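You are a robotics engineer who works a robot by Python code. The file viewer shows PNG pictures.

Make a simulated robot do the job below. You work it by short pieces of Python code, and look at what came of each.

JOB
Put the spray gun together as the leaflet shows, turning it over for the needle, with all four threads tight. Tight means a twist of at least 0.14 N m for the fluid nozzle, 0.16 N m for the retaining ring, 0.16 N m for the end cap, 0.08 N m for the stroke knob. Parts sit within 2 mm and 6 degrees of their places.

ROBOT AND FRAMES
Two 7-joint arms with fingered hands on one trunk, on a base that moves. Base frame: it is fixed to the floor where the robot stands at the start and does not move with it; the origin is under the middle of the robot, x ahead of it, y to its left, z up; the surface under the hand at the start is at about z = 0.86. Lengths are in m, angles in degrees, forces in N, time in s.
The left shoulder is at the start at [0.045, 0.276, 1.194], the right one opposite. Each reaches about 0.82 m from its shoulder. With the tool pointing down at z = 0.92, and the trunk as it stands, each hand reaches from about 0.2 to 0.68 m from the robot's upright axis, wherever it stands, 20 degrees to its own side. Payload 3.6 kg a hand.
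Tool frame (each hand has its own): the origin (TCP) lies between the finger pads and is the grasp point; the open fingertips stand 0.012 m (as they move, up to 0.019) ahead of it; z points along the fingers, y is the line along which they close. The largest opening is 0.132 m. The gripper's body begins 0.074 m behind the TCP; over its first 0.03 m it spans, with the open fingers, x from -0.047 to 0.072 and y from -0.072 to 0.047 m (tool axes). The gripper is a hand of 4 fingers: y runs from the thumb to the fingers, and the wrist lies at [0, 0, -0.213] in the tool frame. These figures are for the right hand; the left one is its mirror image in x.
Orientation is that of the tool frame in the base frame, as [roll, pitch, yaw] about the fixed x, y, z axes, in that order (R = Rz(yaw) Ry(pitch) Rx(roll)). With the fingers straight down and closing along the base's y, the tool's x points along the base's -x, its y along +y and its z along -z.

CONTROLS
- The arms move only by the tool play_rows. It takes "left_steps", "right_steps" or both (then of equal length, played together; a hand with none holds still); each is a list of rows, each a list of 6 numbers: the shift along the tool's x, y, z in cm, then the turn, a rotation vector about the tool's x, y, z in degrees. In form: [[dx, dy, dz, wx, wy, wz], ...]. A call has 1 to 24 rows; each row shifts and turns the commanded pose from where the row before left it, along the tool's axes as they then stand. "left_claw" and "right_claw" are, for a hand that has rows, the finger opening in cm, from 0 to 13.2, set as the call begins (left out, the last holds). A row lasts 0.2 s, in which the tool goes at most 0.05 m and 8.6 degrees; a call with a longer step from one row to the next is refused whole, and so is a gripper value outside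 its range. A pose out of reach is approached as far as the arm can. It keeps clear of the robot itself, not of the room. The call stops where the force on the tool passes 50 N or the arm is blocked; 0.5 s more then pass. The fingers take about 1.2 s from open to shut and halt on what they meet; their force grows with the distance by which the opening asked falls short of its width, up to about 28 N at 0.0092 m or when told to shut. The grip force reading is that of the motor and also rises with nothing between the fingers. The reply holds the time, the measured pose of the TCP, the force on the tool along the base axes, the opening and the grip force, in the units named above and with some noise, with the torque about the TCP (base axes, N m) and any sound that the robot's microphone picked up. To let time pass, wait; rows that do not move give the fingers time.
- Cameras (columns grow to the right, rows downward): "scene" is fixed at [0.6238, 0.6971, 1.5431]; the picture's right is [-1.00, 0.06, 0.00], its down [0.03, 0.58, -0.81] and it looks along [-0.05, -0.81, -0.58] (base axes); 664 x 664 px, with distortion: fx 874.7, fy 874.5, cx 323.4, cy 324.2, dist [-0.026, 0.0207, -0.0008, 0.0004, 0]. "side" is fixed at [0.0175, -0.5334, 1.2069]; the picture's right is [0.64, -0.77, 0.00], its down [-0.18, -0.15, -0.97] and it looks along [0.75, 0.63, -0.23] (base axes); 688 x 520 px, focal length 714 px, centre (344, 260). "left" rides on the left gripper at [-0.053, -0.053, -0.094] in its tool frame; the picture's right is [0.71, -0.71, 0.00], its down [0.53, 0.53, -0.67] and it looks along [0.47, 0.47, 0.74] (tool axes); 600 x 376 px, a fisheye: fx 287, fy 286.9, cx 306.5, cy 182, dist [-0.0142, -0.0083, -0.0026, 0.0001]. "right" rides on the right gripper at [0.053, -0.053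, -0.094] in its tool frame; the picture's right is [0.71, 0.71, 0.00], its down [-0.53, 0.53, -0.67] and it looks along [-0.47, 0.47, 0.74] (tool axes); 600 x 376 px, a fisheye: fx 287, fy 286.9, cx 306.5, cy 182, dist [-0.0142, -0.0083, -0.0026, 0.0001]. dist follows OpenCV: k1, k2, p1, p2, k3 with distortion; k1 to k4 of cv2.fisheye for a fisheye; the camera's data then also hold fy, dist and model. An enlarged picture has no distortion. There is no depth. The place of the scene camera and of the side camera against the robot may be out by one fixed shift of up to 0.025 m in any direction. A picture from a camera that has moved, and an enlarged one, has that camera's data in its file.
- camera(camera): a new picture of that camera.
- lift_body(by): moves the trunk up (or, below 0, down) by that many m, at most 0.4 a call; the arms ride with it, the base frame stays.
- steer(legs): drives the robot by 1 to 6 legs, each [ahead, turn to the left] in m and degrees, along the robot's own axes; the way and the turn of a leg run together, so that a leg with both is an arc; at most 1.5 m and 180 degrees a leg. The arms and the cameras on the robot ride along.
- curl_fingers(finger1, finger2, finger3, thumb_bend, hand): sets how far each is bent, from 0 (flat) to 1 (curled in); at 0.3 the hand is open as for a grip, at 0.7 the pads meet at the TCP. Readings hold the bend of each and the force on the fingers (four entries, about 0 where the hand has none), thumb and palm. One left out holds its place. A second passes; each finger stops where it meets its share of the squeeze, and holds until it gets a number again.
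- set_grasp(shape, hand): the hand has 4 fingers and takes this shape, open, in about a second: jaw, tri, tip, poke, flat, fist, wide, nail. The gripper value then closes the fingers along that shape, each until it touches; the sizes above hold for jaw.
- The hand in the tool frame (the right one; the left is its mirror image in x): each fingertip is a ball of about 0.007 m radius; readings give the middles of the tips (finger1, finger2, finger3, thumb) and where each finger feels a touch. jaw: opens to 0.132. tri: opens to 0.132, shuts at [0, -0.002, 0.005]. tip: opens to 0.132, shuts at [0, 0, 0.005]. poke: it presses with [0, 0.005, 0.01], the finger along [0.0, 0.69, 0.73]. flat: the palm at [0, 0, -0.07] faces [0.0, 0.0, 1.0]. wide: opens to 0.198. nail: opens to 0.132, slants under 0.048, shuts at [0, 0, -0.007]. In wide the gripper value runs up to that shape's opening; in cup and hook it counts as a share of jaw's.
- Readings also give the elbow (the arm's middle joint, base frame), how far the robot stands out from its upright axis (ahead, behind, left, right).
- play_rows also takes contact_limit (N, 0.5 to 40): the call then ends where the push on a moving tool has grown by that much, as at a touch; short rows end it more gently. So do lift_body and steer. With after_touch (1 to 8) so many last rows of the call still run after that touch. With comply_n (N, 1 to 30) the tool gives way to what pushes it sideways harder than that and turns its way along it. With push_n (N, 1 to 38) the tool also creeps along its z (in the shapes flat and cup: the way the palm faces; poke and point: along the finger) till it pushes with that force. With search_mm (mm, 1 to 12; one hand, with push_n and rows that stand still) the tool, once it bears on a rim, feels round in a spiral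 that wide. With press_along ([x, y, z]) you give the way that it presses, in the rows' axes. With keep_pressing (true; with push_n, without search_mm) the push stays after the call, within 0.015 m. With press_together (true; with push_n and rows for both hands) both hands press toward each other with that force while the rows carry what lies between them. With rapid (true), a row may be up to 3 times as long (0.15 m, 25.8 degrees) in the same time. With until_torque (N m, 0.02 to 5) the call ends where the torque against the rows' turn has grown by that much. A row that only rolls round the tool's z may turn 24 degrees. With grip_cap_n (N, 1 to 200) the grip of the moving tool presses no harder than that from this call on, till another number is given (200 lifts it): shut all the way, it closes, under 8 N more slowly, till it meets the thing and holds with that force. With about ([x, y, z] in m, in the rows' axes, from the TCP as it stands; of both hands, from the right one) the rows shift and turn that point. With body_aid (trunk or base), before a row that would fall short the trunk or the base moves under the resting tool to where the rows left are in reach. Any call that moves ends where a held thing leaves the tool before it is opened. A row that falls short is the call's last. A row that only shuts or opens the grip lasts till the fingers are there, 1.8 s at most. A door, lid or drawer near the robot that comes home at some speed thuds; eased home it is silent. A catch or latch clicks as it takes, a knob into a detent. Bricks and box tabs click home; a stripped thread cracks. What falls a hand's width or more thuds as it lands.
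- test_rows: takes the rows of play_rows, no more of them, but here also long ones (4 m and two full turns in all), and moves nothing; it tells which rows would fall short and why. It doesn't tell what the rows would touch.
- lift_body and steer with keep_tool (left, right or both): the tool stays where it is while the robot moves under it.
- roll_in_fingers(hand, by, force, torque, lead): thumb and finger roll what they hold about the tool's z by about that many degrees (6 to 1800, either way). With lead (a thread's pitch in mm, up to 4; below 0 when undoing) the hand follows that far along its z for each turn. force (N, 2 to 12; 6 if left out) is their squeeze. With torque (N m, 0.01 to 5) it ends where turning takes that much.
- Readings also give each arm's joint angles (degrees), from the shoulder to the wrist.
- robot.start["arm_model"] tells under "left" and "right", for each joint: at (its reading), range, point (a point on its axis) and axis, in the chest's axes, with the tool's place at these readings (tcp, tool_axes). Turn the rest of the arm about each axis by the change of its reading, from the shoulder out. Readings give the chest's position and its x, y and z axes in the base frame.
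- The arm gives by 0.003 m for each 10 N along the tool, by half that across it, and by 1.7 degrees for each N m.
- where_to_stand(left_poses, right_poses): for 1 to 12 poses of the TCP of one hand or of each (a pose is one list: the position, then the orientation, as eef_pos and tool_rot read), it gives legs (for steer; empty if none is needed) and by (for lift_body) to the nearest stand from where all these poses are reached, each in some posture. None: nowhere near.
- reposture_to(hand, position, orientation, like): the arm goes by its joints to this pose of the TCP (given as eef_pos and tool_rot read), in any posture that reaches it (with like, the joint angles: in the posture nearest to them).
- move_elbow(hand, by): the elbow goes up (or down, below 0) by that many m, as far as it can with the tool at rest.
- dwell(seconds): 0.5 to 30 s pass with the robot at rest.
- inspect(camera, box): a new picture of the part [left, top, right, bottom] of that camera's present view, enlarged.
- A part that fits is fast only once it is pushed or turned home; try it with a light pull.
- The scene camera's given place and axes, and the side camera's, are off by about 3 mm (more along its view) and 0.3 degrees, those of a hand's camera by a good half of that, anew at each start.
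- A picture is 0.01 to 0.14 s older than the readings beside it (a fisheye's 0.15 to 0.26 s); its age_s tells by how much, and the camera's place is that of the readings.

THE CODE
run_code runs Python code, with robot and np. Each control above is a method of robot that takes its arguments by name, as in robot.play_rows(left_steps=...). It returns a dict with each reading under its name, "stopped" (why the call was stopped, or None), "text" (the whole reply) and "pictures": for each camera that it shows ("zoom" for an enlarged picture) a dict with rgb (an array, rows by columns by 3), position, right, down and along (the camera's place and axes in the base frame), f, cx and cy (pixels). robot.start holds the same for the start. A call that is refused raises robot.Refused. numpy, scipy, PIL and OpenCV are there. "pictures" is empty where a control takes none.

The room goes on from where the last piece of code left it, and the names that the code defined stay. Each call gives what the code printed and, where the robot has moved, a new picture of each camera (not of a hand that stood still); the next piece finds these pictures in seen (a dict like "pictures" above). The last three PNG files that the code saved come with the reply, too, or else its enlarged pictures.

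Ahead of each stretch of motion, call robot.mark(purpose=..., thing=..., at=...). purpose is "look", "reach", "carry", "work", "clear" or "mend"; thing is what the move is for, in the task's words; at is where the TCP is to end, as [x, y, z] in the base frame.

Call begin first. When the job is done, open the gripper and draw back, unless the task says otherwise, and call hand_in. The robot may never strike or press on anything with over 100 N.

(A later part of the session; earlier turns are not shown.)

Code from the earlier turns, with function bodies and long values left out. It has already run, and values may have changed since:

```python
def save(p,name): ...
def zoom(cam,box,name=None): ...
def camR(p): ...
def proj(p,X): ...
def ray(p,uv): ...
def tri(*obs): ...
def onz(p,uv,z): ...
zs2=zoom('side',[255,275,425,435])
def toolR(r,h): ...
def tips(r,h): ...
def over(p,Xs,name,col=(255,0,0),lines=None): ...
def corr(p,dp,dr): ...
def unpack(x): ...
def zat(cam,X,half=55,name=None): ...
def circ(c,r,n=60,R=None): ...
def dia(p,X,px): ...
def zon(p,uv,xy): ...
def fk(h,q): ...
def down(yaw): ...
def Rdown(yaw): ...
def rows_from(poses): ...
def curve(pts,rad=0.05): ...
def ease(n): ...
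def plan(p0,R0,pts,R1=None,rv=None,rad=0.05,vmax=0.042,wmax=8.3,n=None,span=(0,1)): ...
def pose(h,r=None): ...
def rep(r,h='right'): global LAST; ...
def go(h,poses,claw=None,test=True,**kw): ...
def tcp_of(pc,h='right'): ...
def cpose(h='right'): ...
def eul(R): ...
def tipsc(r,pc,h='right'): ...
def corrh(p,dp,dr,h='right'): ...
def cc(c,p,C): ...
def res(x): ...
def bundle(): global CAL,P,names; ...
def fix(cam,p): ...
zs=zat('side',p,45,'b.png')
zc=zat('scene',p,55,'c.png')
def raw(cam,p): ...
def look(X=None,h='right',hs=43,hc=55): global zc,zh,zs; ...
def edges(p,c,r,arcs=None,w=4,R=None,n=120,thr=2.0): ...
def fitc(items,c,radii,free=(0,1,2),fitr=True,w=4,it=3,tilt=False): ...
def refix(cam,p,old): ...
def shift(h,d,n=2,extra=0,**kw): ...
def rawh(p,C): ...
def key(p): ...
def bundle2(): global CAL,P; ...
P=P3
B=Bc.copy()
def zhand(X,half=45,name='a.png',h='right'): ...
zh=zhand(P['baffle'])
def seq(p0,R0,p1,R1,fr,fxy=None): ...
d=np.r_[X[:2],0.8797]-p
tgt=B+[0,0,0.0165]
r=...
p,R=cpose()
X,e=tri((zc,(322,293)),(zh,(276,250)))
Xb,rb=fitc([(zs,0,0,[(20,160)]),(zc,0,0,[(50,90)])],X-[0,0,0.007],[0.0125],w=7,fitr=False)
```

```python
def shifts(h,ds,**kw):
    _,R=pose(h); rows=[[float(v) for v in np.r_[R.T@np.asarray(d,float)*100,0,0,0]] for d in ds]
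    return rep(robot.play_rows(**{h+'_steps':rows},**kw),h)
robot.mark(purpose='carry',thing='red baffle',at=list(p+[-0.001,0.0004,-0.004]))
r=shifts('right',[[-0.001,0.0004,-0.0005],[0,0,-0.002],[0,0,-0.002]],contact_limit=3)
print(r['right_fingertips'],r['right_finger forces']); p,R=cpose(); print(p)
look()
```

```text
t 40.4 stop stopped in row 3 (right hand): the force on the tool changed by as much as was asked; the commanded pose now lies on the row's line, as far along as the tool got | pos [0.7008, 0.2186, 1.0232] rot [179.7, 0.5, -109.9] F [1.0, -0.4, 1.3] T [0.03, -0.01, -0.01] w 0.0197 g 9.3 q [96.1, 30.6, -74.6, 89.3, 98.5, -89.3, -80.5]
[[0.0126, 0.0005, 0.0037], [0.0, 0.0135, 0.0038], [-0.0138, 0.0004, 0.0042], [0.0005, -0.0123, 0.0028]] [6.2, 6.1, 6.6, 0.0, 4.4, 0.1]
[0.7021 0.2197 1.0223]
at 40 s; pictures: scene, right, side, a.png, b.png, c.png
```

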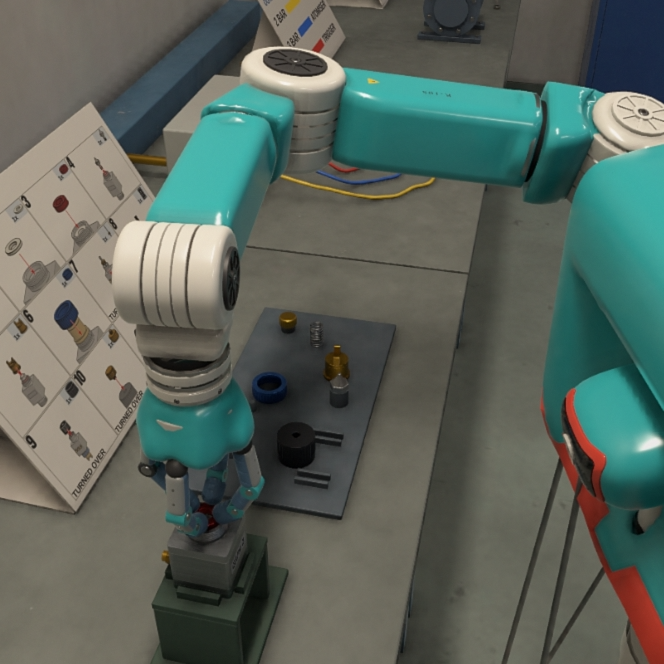

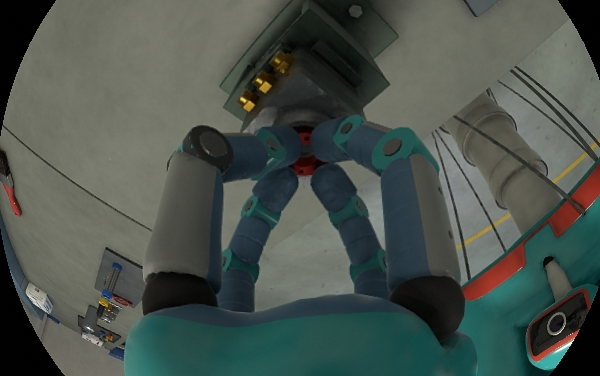

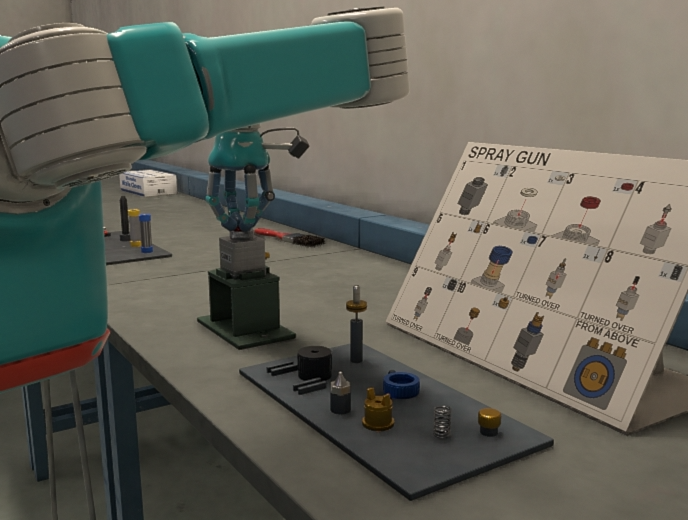

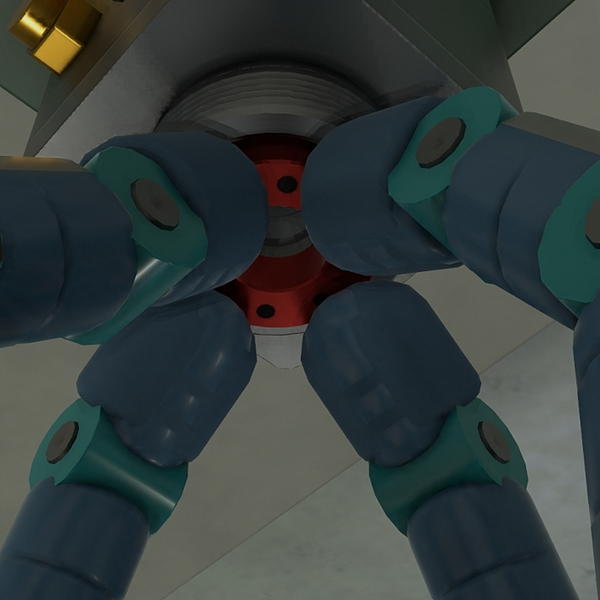

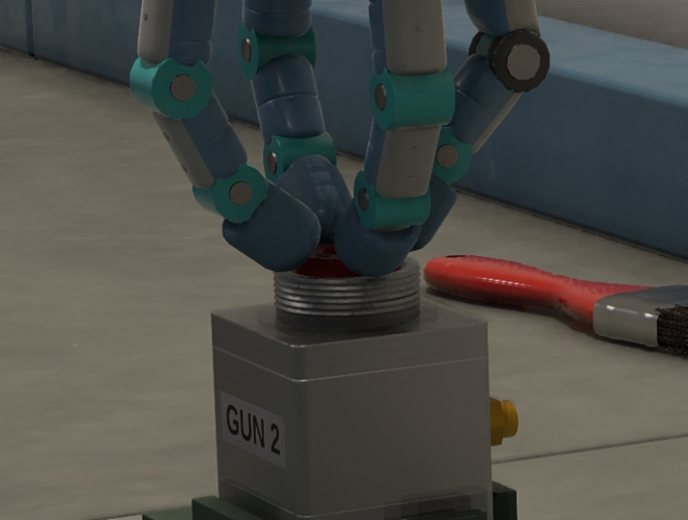

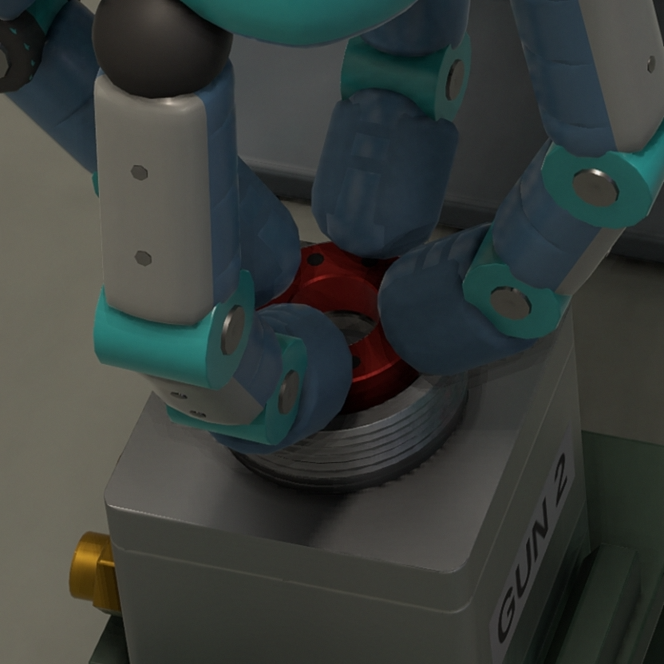

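```python
robot.mark(purpose='clear',thing='red baffle',at=list(p+[0,0,0.01]))
r=shifts('right',[[0,0,0],[0,0,0],[0,0,0.001],[0,0,0.004]],right_claw=3.4)
tgt=np.r_[P['nozzletip'][:2],0.945]
robot.mark(purpose='reach',thing='fluid nozzle',at=list(tgt))
p,R=cpose()
r=go('right',plan(p,R,[p+[0,0,0.035],[0.60,0.0,1.03],[tgt[0],tgt[1],0.99],tgt],R1=Rdown(45),rad=0.05,span=(0.1,0.9)))
p,R=cpose(); print(p,eul(R))
zh=zhand(P['nozzletip']-[0,0,0.01],40); zs=zat('side',B,43,'b.png'); zc=zat('scene',B,55,'c.png')
Xb,_=fitc([(zc,0,0,None),(zs,0,0,None)],B+[0,0,0.004],[0.0064],w=6); print((Xb-B)*1000)
```

```text
t 42.2 stop None | pos [0.7035, 0.2184, 1.0276] rot [179.7, 0.5, -109.9] F [0.4, 1.0, -0.4] T [-0.02, 0.05, 0.02] w 0.0349 g 0.0 q [96.5, 30.6, -74.3, 88.8, 98.8, -89.8, -80.7]
t 45.1 stop None | pos [0.5694, -0.0751, 0.9457] rot [-179.9, -0.1, -134.9] F [0.5, 0.9, 0.5] T [0.03, -0.01, 0.01] w 0.0349 g 0.1 q [67.7, 88.5, -72.9, 139.8, 87.8, -76.5, -66.5]
[ 0.5698 -0.0745  0.9442] [-179.8342    0.0008 -134.9586]
fit [ 703.04  220.76 1012.5 ] dia [12.35] n [90, 120] med 0.41 
[-0.149  -0.3687  3.8336]
at 45 s; pictures: scene, right, side, a.png, b.png, c.png
```

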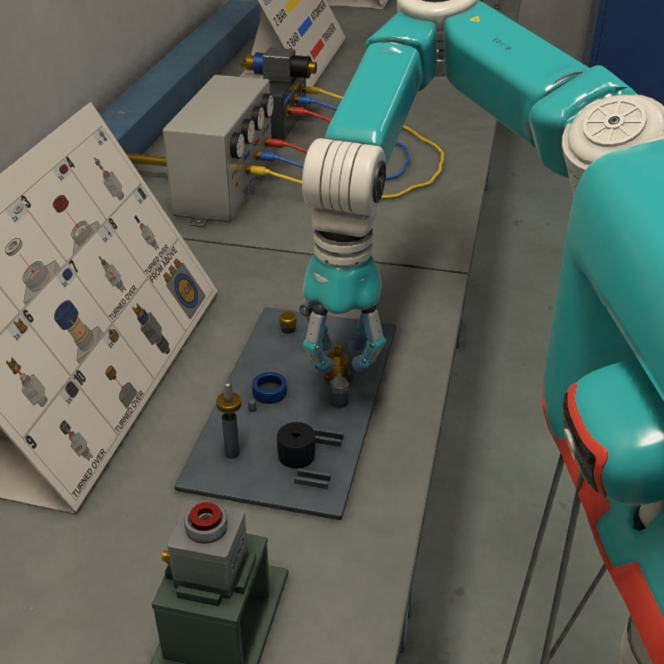

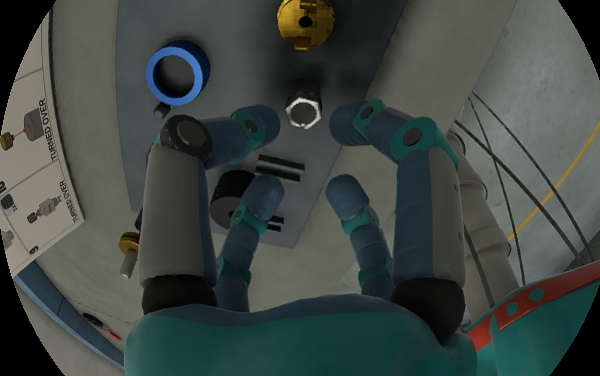

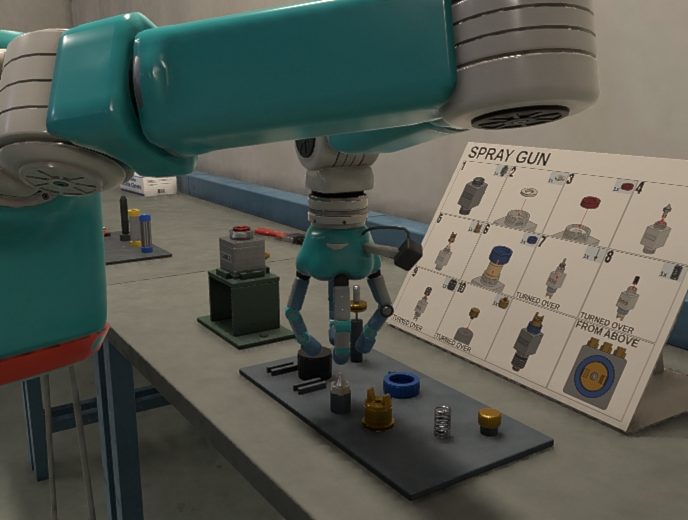

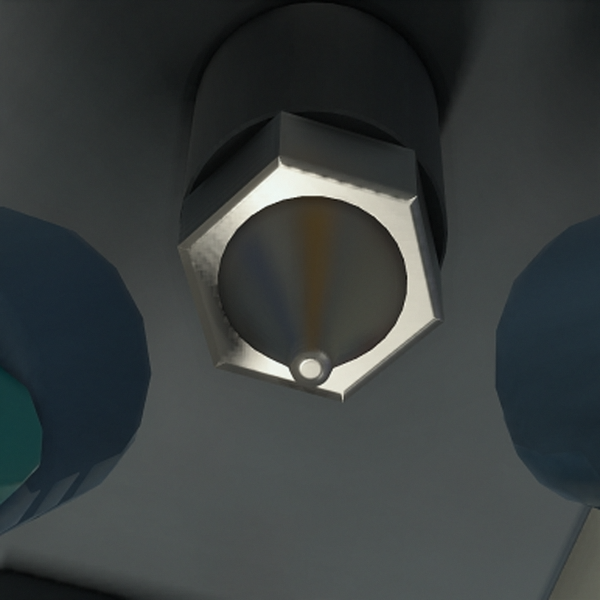

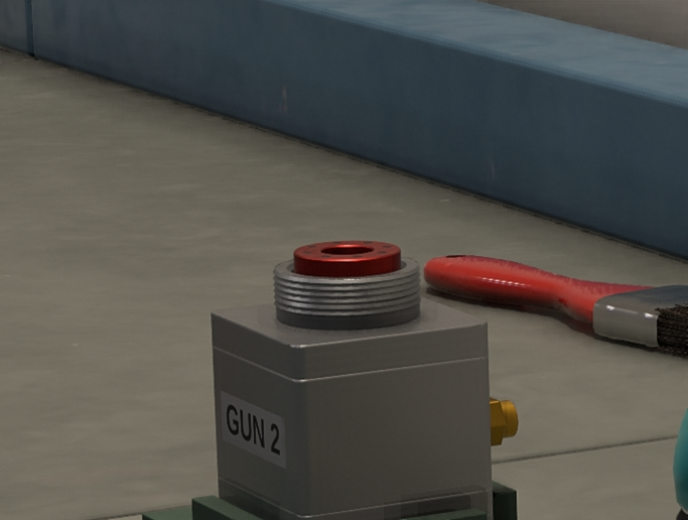

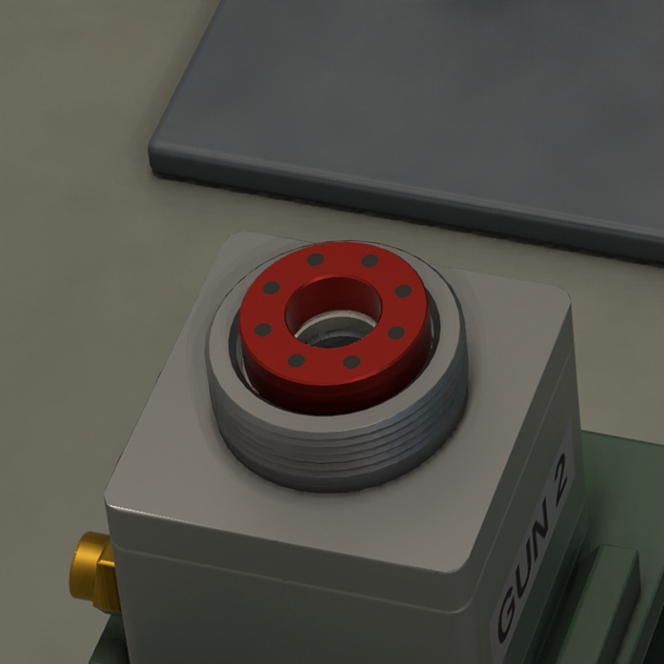

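```python
cs=np.array([onz(zh,uv,0.898) for uv in[(280,156),(417,198),(442,320),(343,402),(216,365),(178,247)]]); c=cs.mean(0)
print(c,onz(zh,(310,369),0.9108),P['nozzletip']); print(np.degrees(np.arctan2(cs[:,1]-c[1],cs[:,0]-c[0]))%60,np.linalg.norm(cs-c,axis=1))
s2n=fix('side',zs2); print([zon(s2n,(346,v),P['nozzletip']) for v in (317,354,378,439)])
```

```text
[ 0.5714 -0.0749  0.898 ] [ 0.5715 -0.0749  0.9108] [ 0.572  -0.0739  0.9108]
[42.8885 42.4496 43.3612 43.0099 42.7786 43.406 ] [0.0108 0.0107 0.0106 0.0108 0.0106 0.0108]
[np.float64(0.910870104376488), np.float64(0.8980193368989731), np.float64(0.8896300147326393), np.float64(0.8681145400336553)]
at 45 s; pictures: none, as the robot has not moved
```

```python
tgt=np.r_[c[:2],0.8997]
robot.mark(purpose='reach',thing='fluid nozzle',at=list(tgt))
r=go('right',seq(p,R,tgt,Rdown(58),[0.15,0.4,0.65,0.85,0.96,1.0]),claw=3.0); print(r['right_fingertips'],r['right_finger forces'])
p,R=cpose(); print(p,eul(R)); look(P['nozzletip']-[0,0,0.015],hs=50)
```

```text
t 46.8 stop None | pos [0.5719, -0.0756, 0.9015] rot [-179.9, -0.1, -122.3] F [-0.4, 0.2, 0.1] T [-0.04, -0.01, -0.03] w 0.029 g 0.1 q [62.4, 84.9, -76.2, 137.6, 79.5, -73.2, -78.0]
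[[0.0212, 0.0003, 0.0053], [-0.0001, 0.0208, 0.005], [-0.0208, -0.0003, 0.0044], [0.0, -0.022, 0.006]] [0.0, 0.0, 0.1, 0.0, 0.0, 0.1]
[ 0.5718 -0.0751  0.9007] [-179.901    -0.1253 -122.3001]
at 47 s; pictures: scene, right, side, a.png, b.png, c.png
```

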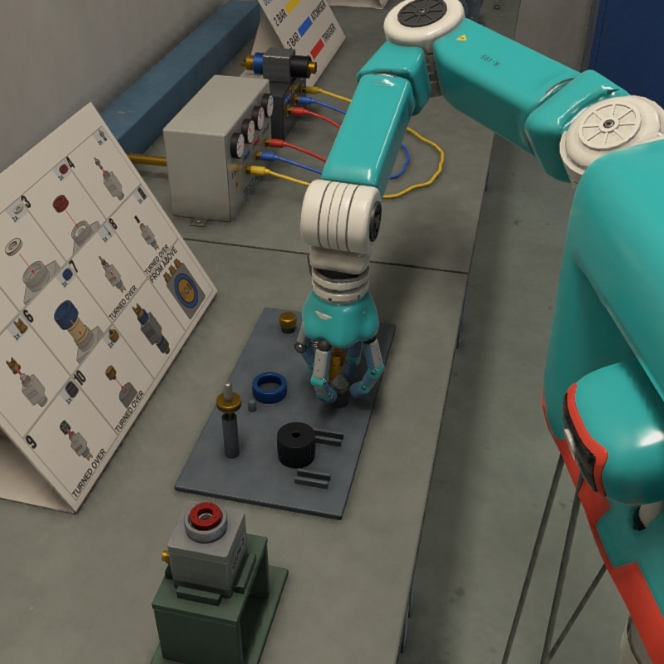

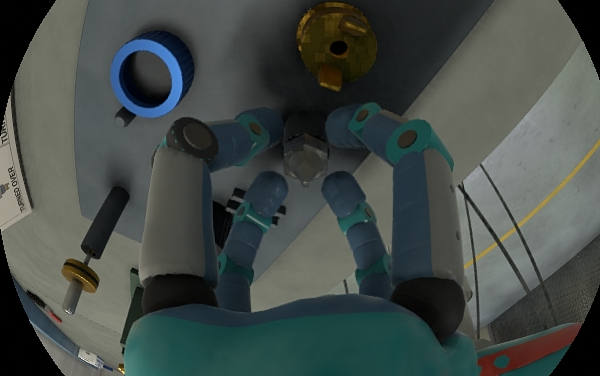

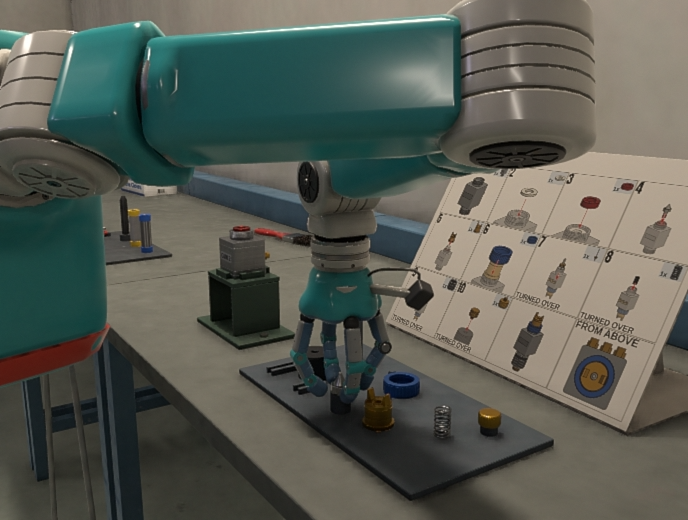

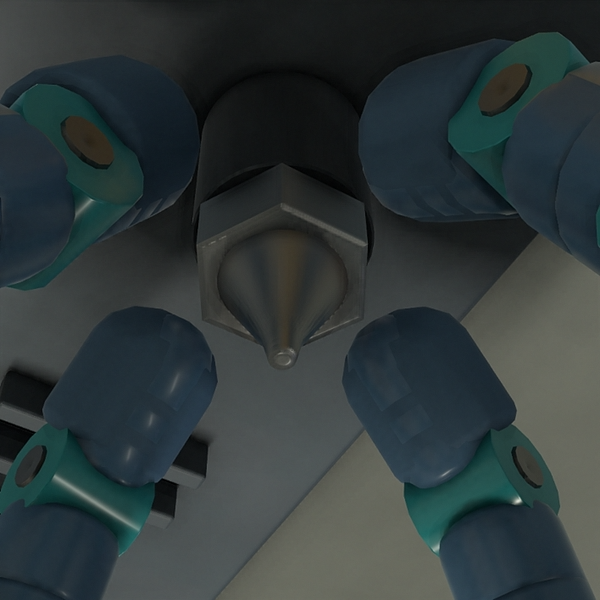

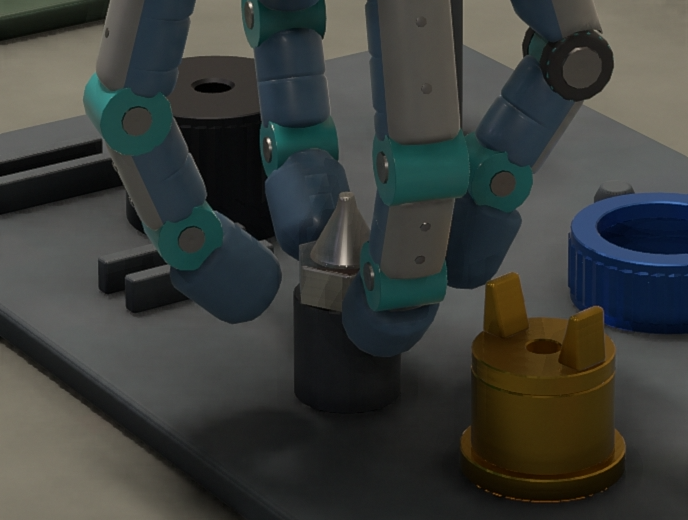

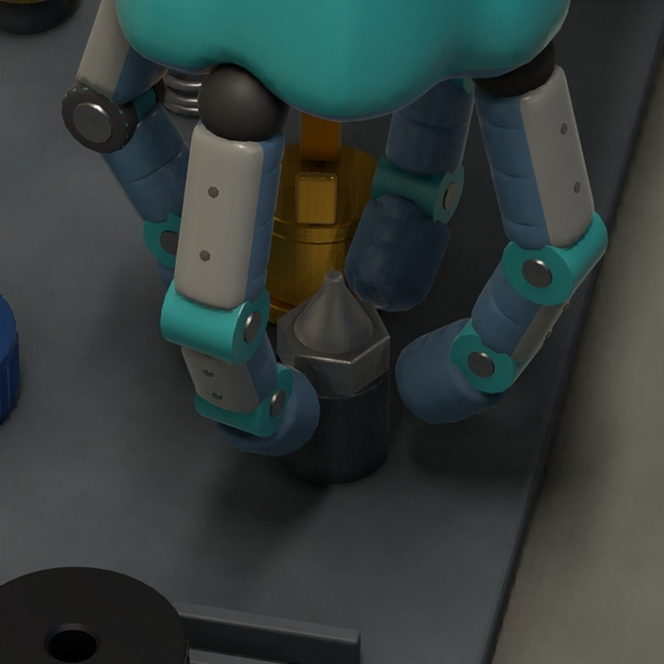

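```python
r=shifts('right',[[0,0,-0.0015],[0,0,0],[0,0,0]],right_claw=0,grip_cap_n=12); print(r['right_fingertips'],r['right_finger forces'],r.get('right_touch'))
if min(np.array(r['right_finger forces'])[[0,1,2,4]])<3:
    r=rep(robot.play_rows(right_steps=[[0]*6],right_claw=0)); print(r['right_fingertips'],r['right_finger forces'],r.get('right_touch'))
robot.mark(purpose='carry',thing='fluid nozzle',at=list(p+[0,0,0.035]))
r=shifts('right',[[0,0,0.004],[0,0,0.008],[0,0,0.012],[0,0,0.012]]); print(r['right_fingertips'],r['right_finger forces'],r.get('right_touch'))
p,R=cpose(); print(p,eul(R)); look(p-[0,0,0.015],hs=43)
```

```text
t 47.8 stop None | pos [0.5725, -0.0761, 0.8991] rot [-179.9, -0.1, -122.3] F [0.2, -1.3, -0.3] T [-0.01, 0.01, -0.02] w 0.0135 g 12.1 q [62.2, 84.8, -76.3, 137.5, 79.3, -73.1, -78.0]
[[0.0149, 0.0, 0.0061], [-0.0004, 0.015, 0.0057], [-0.0156, -0.0006, 0.0046], [0.0002, -0.0136, 0.0057]] [5.3, 6.3, 5.5, 0.1, 6.6, 0.1] [[0.0098, 0.0001, 0.0067], [0.001, 0.0093, 0.006], [-0.0112, -0.0009, 0.0057], [-0.0013, -0.0094, 0.0059]]
t 49.0 stop None | pos [0.5707, -0.0744, 0.9364] rot [-179.9, -0.1, -122.3] F [0.1, -1.2, -0.6] T [-0.01, 0.0, -0.05] w 0.0148 g 12.2 q [66.1, 87.6, -73.0, 139.2, 86.1, -76.0, -79.1]
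[[0.0135, 0.0011, 0.0051], [-0.0001, 0.0132, 0.0042], [-0.0135, 0.0008, 0.0046], [-0.0003, -0.0125, 0.0059]] [10.9, 11.8, 11.1, 0.0, 12.3, 0.1] [[0.0102, 0.0009, 0.0055], [0.0005, 0.0106, 0.0051], [-0.0103, -0.0009, 0.0047], [-0.001, -0.0098, 0.0048]]
[ 0.5709 -0.0741  0.9356] [-179.8785   -0.0706 -122.3336]
at 49 s; pictures: scene, right, side, a.png, b.png, c.png
```

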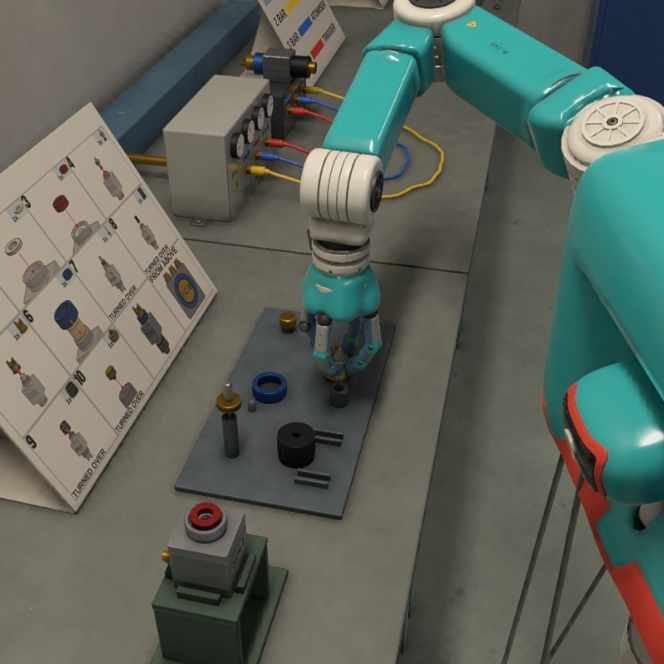

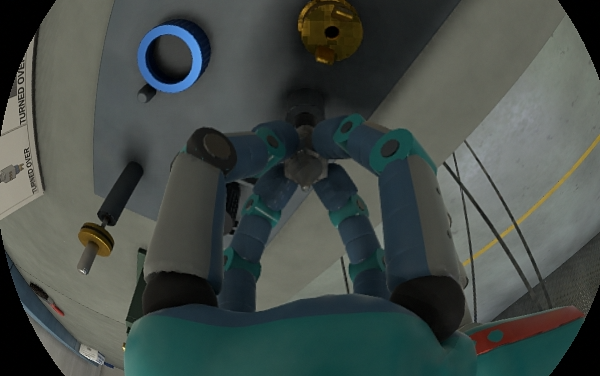

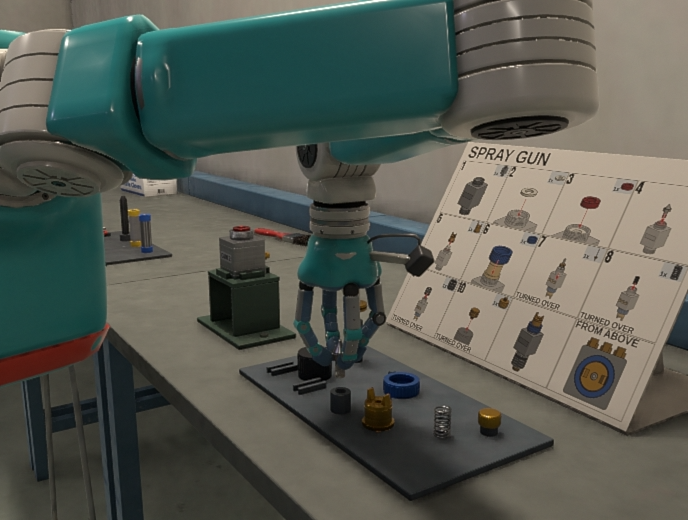

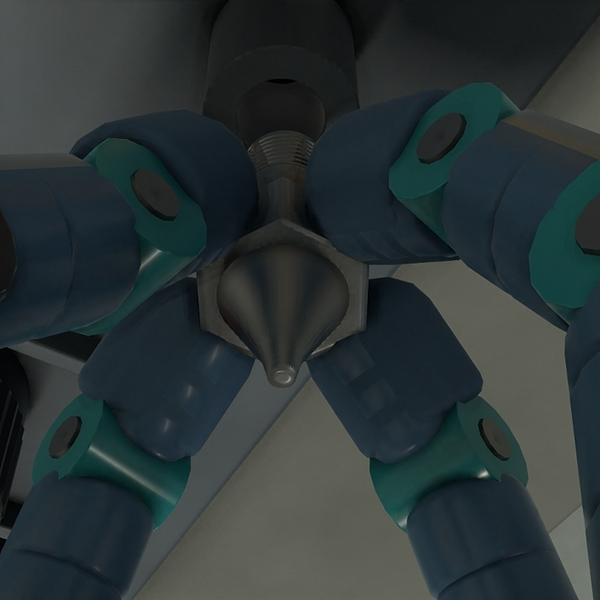

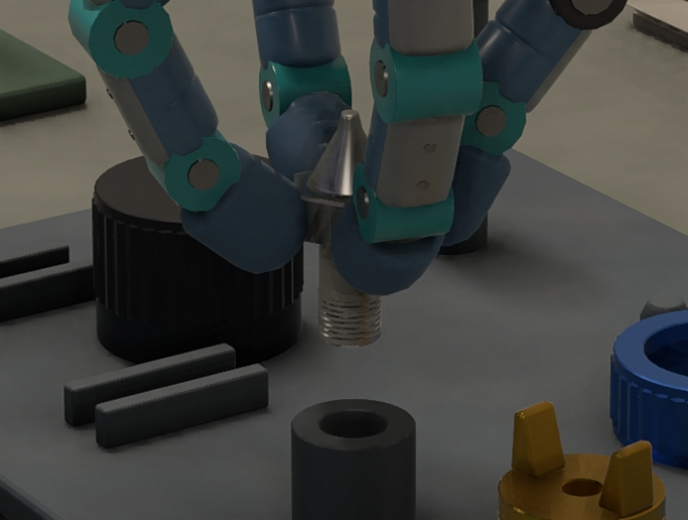

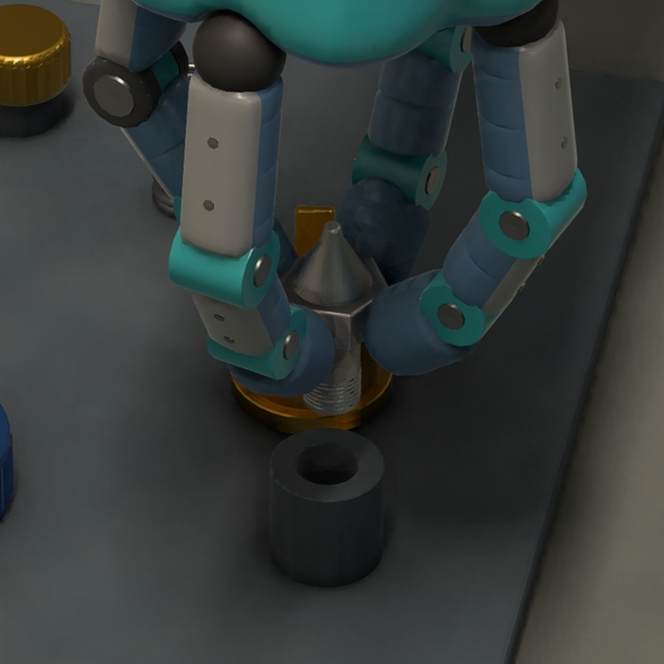

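```python
Xt,e=tri((zs,(348,114)),(zc,(332,227))); Xe,e2=tri((zs,(351,337)),(zc,(331,396))); print(Xt,e,Xe,e2,R.T@(Xt-p),R.T@(Xe-p),dia(zs,Xe,62))
oe=R.T@(Xe-p); ot=R.T@(Xt-p)
Bb=Xb.copy()
R1=Rdown(152); tgt=np.r_[(B[:2]+Bb[:2])/2,Bb[2]+0.004+oe[2]]
robot.mark(purpose='carry',thing='fluid nozzle',at=list(tgt))
r=go('right',plan(p,R,[[p[0],p[1],1.0],[0.63,0.08,1.09],[tgt[0],tgt[1],1.09],tgt],R1=R1,rad=0.06,vmax=0.038,span=(0.05,0.92)))
print(r['right_fingertips'],r['right_finger forces']); p,R=cpose(); print(p,eul(R))
look(B+[0,0,0.02])
```

```text
[ 0.5719 -0.0732  0.9471] [0.03, 0.03] [ 0.5716 -0.074   0.9063] [0.02, 0.02] [-0.0013 -0.0004 -0.0115] [-0.0006 -0.0005  0.0293] 10.81972697782804
t 52.5 stop None | pos [0.703, 0.2204, 1.0466] rot [-179.6, 0.1, -27.7] F [0.7, -0.6, -0.8] T [0.0, -0.01, 0.01] w 0.015 g 12.1 q [95.0, 29.6, -68.9, 87.8, 96.8, -94.9, -162.8]
[[0.0135, 0.0011, 0.0051], [-0.0001, 0.0132, 0.0042], [-0.0135, 0.0008, 0.0046], [-0.0003, -0.0125, 0.0059]] [10.9, 11.4, 10.8, 0.0, 12.0, 0.0]
[0.7034 0.2211 1.0468] [-179.687     0.0125  -27.6153]
at 52 s; pictures: scene, right, side, a.png, b.png, c.png
```

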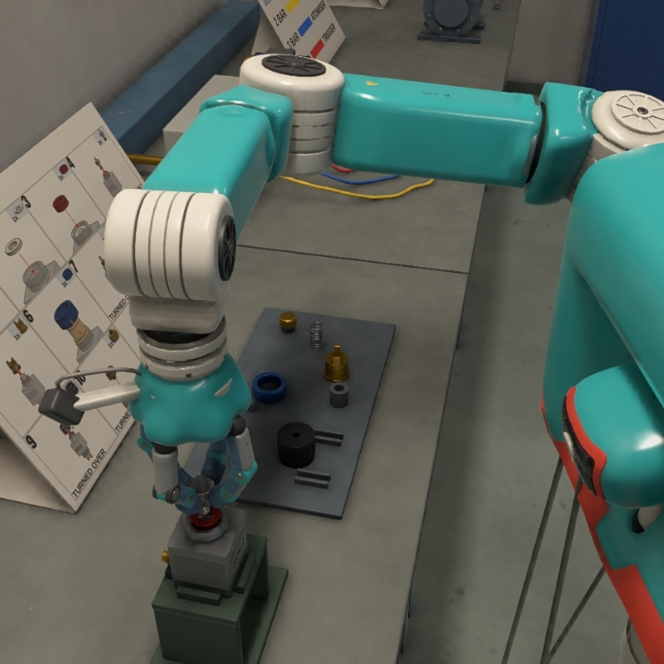

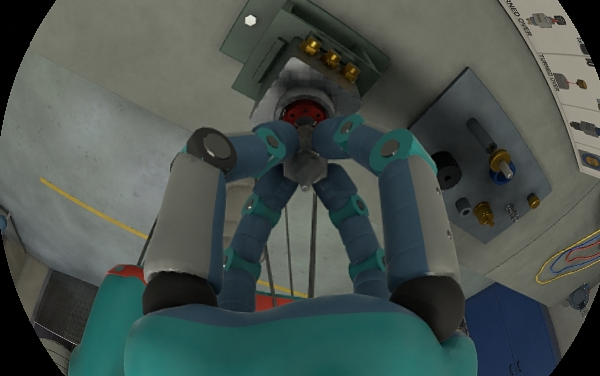

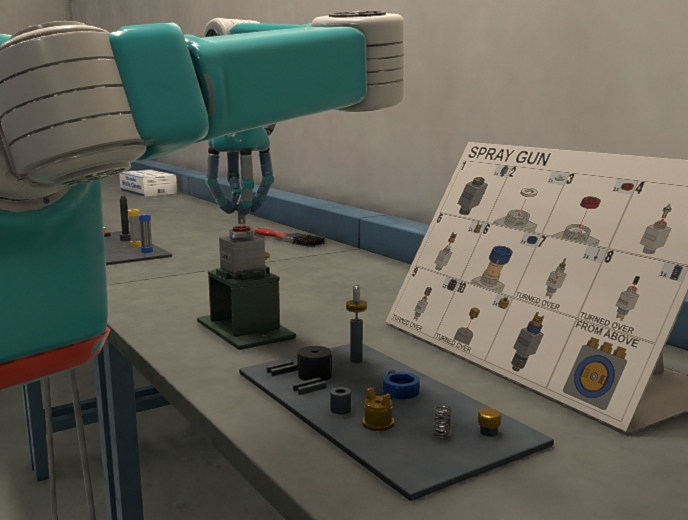

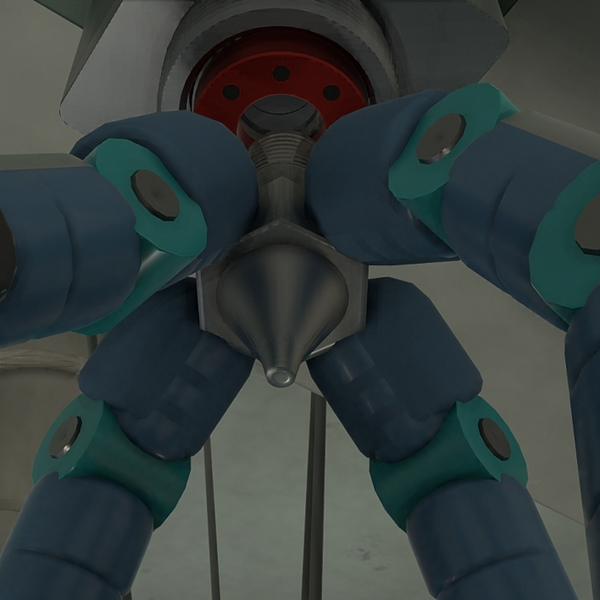

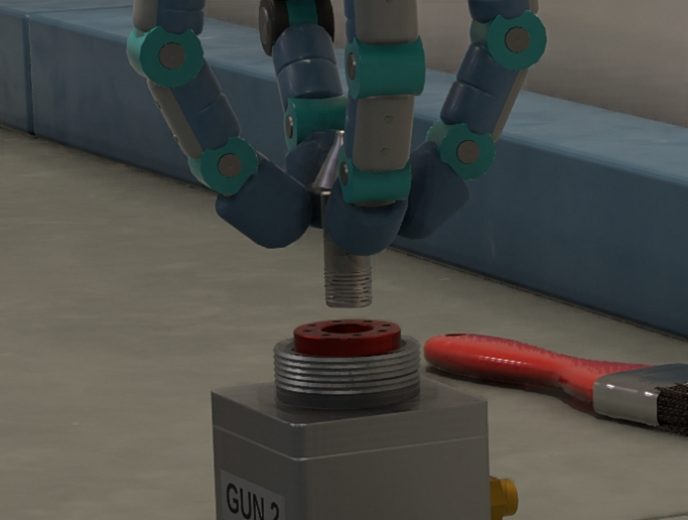

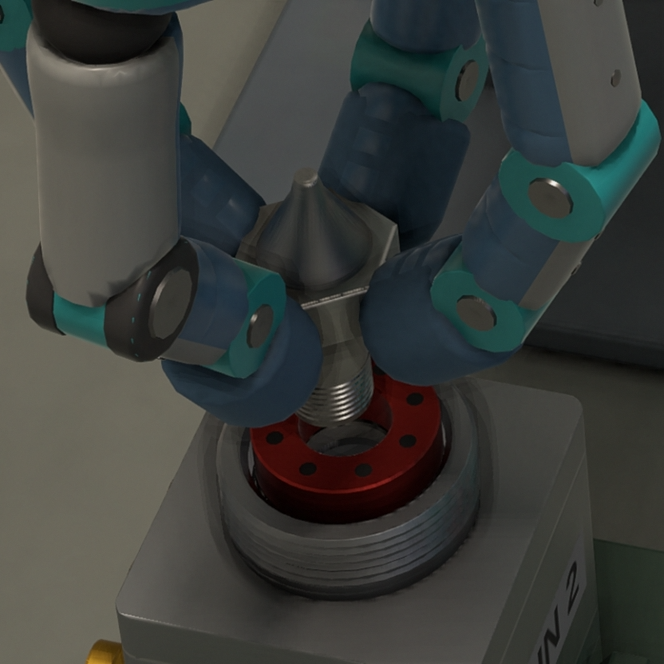

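```python
Xe,e2=tri((zs,(348.5,302.5)),(zc,(334,395))); print((Xe-B)*1000,e2,R.T@(Xe-p))
Xe2,_=fitc([(zs,0,0,[(10,170)]),(zc,0,0,[(20,160)])],Xe,[0.0054],w=4,fitr=False); print((Xe2-B)*1000)
Xt,e=tri((zh,(280,376)),(zc,(305,176))); print((Xt-B)*1000,e)
d=(B+Bb)/2-(Xe+Xe2)/2; print(d)
robot.mark(purpose='carry',thing='fluid nozzle',at=list(p+[d[0],d[1],-0.018]))
r=shifts('right',[[d[0],d[1],-0.002]]+[[0,0,-0.004]]*6,contact_limit=4)
print(r['right_fingertips'],r['right_finger forces']); p1,R=cpose(); print(p1,(p1-p)*1000)
look(B+[0,0,0.01])
```

```text
[0.9237 0.265  9.6871] [0.22, 0.22] [ 0.0005 -0.0005  0.0285]
fit [ 704.35  221.45 1018.17] dia [10.8] n [30, 32] med 0.23 
[1.158  0.3216 9.502 ]
[ 0.5539  0.7781 51.4298] [1.01, 1.01]
[-0.0011 -0.0005 -0.0077]
t 54.2 stop stopped in row 6 (right hand): the force on the tool changed by as much as was asked; the commanded pose now lies on the row's line, as far along as the tool got | pos [0.7022, 0.22, 1.0323] rot [-179.6, 0.0, -27.9] F [0.4, -0.8, 2.9] T [-0.01, -0.02, 0.03] w 0.0151 g 12.0 q [93.6, 29.5, -69.5, 88.8, 95.5, -93.9, -162.1]
[[0.0135, 0.0011, 0.0051], [-0.0001, 0.0132, 0.0042], [-0.0135, 0.0008, 0.0046], [-0.0003, -0.0125, 0.0059]] [12.7, 12.2, 11.8, 0.0, 12.4, 0.1]
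[0.703  0.2209 1.0327] [ -0.3109  -0.1714 -14.1432]
at 54 s; pictures: scene, right, side, a.png, b.png, c.png
```

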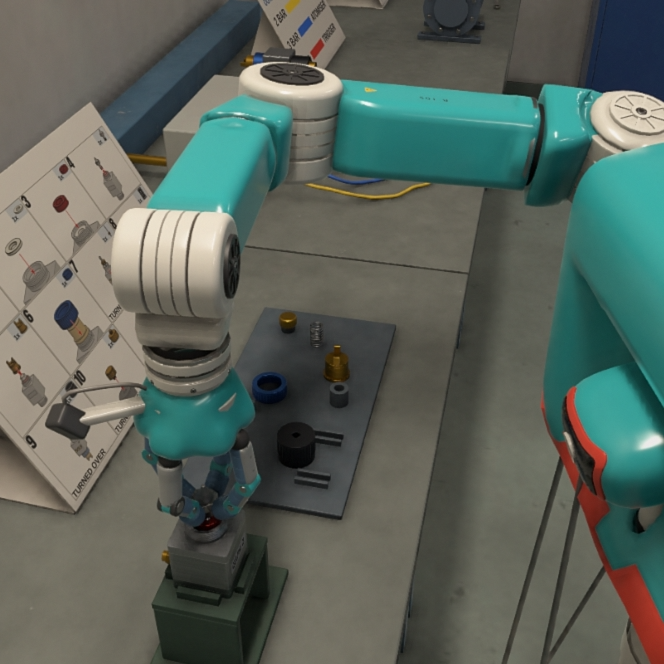

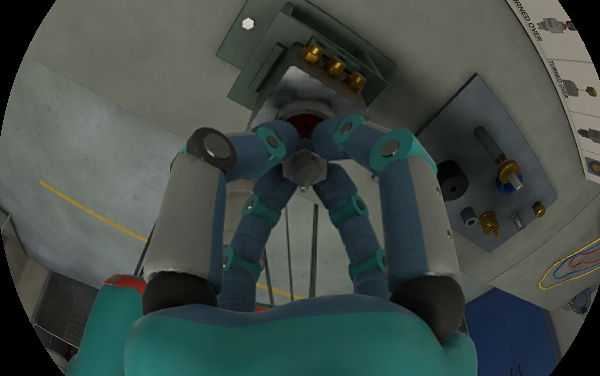

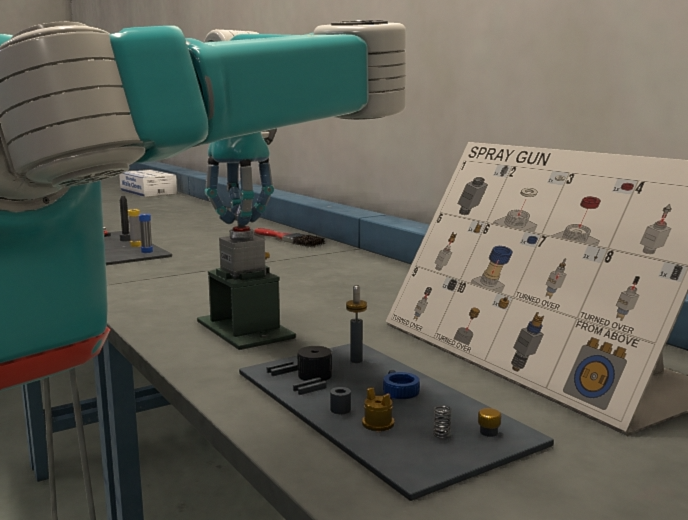

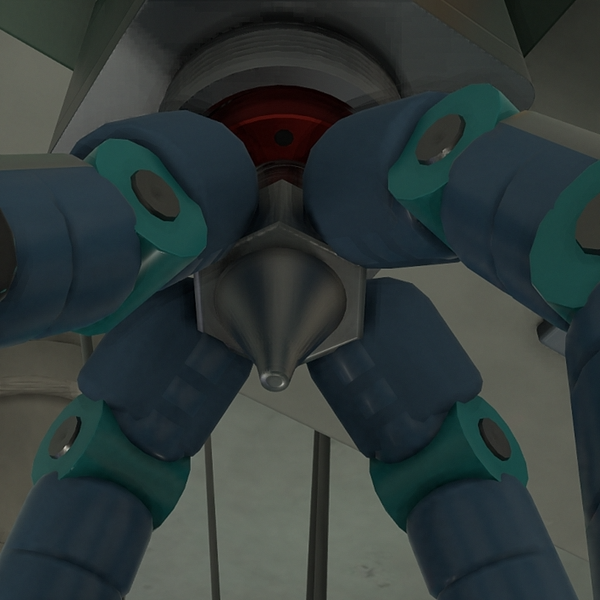

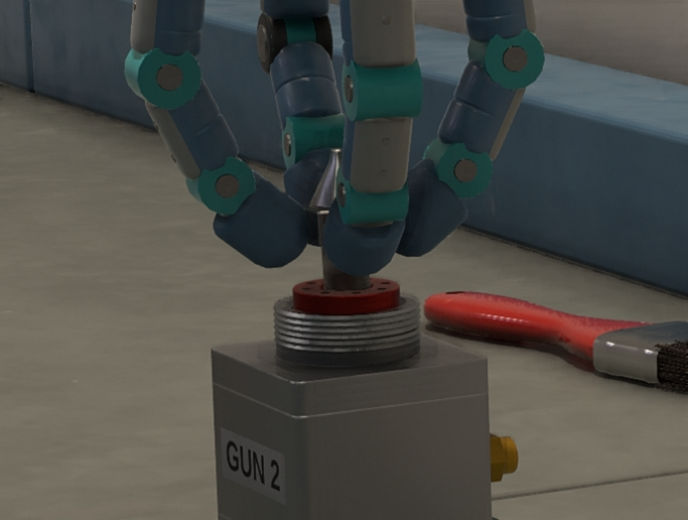

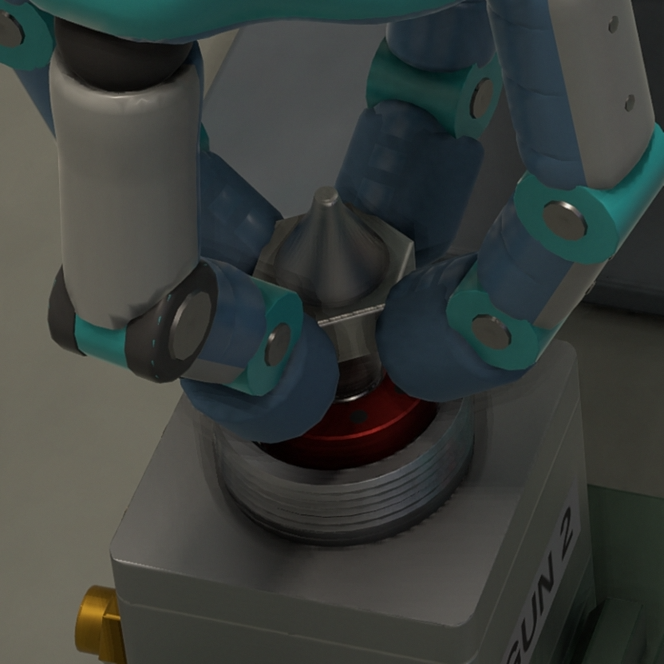

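```python
Xt,e=tri((zs,(336,151)),(zc,(326,192))); print((Xt-B)*1000,e,R.T@(Xt-p1),'end depth',(Xt[2]-0.0408-B[2])*1000)
over(zs,[Xt],'b.png',lines=[circ(B+[0,0,0.0038],0.0054),circ(B+[0,0,0.010],0.0054),[B,B+[0,0,0.04]]])
over(zc,[Xt],'c.png',lines=[circ(B+[0,0,0.0038],0.0054),circ(B+[0,0,0.010],0.0054),[B,B+[0,0,0.04]],circ(B,0.017)])
```

```text
[-1.3692 -0.0624 36.1608] [0.38, 0.38] [-0.0011  0.0003 -0.0122] end depth -4.639182552124144
at 54 s; pictures: b.png, c.png
```

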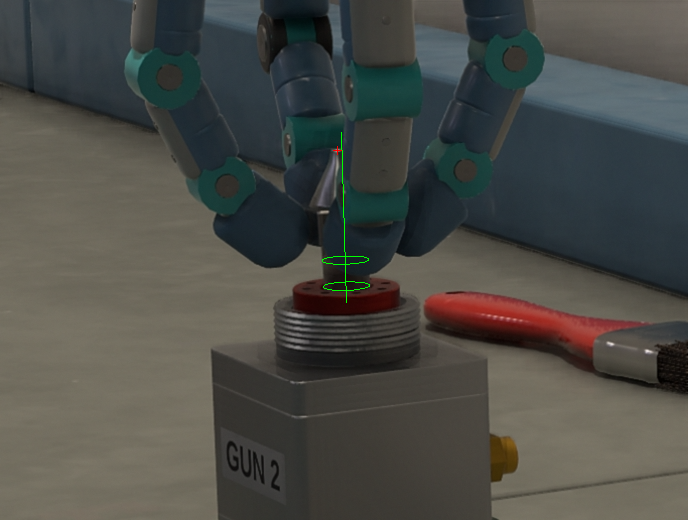

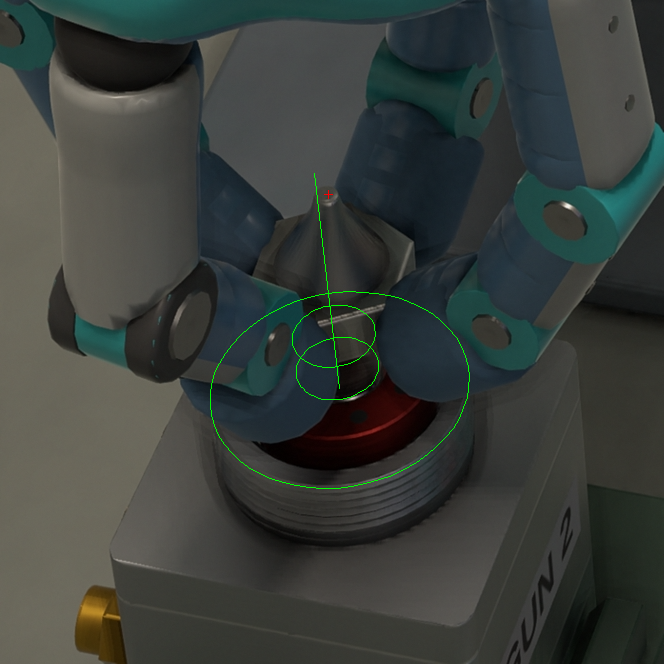

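```python
robot.mark(purpose='work',thing='fluid nozzle',at=list(p1+[0.0007,0,-0.004]))
r=shifts('right',[[0.0007,0,0],[0,0,0],[0,0,0],[0,0,0],[0,0,0]],push_n=5)
print(r['text'].split('clock')[0]); print(r['right_fingertips'],r['right_finger forces']); p2,R=cpose(); print(p2,(p2-p1)*1000)
look(B+[0,0,0.01])
```

```text
t 55.4 stop None | pos [0.7026, 0.2203, 1.0321] rot [-179.6, 0.0, -27.9] F [0.0, 0.2, 5.5] T [-0.04, -0.01, 0.02] w 0.0151 g 12.7 q [93.6, 29.4, -69.5, 88.6, 95.5, -93.9, -162.3]

[[0.0135, 0.0011, 0.0051], [-0.0001, 0.0132, 0.0042], [-0.0135, 0.0008, 0.0046], [-0.0003, -0.0125, 0.0059]] [12.2, 12.3, 11.9, 0.0, 12.1, 0.0]
[0.7035 0.2211 1.0325] [ 0.4538  0.2016 -0.1655]
at 55 s; pictures: scene, side, a.png, b.png, c.png
```

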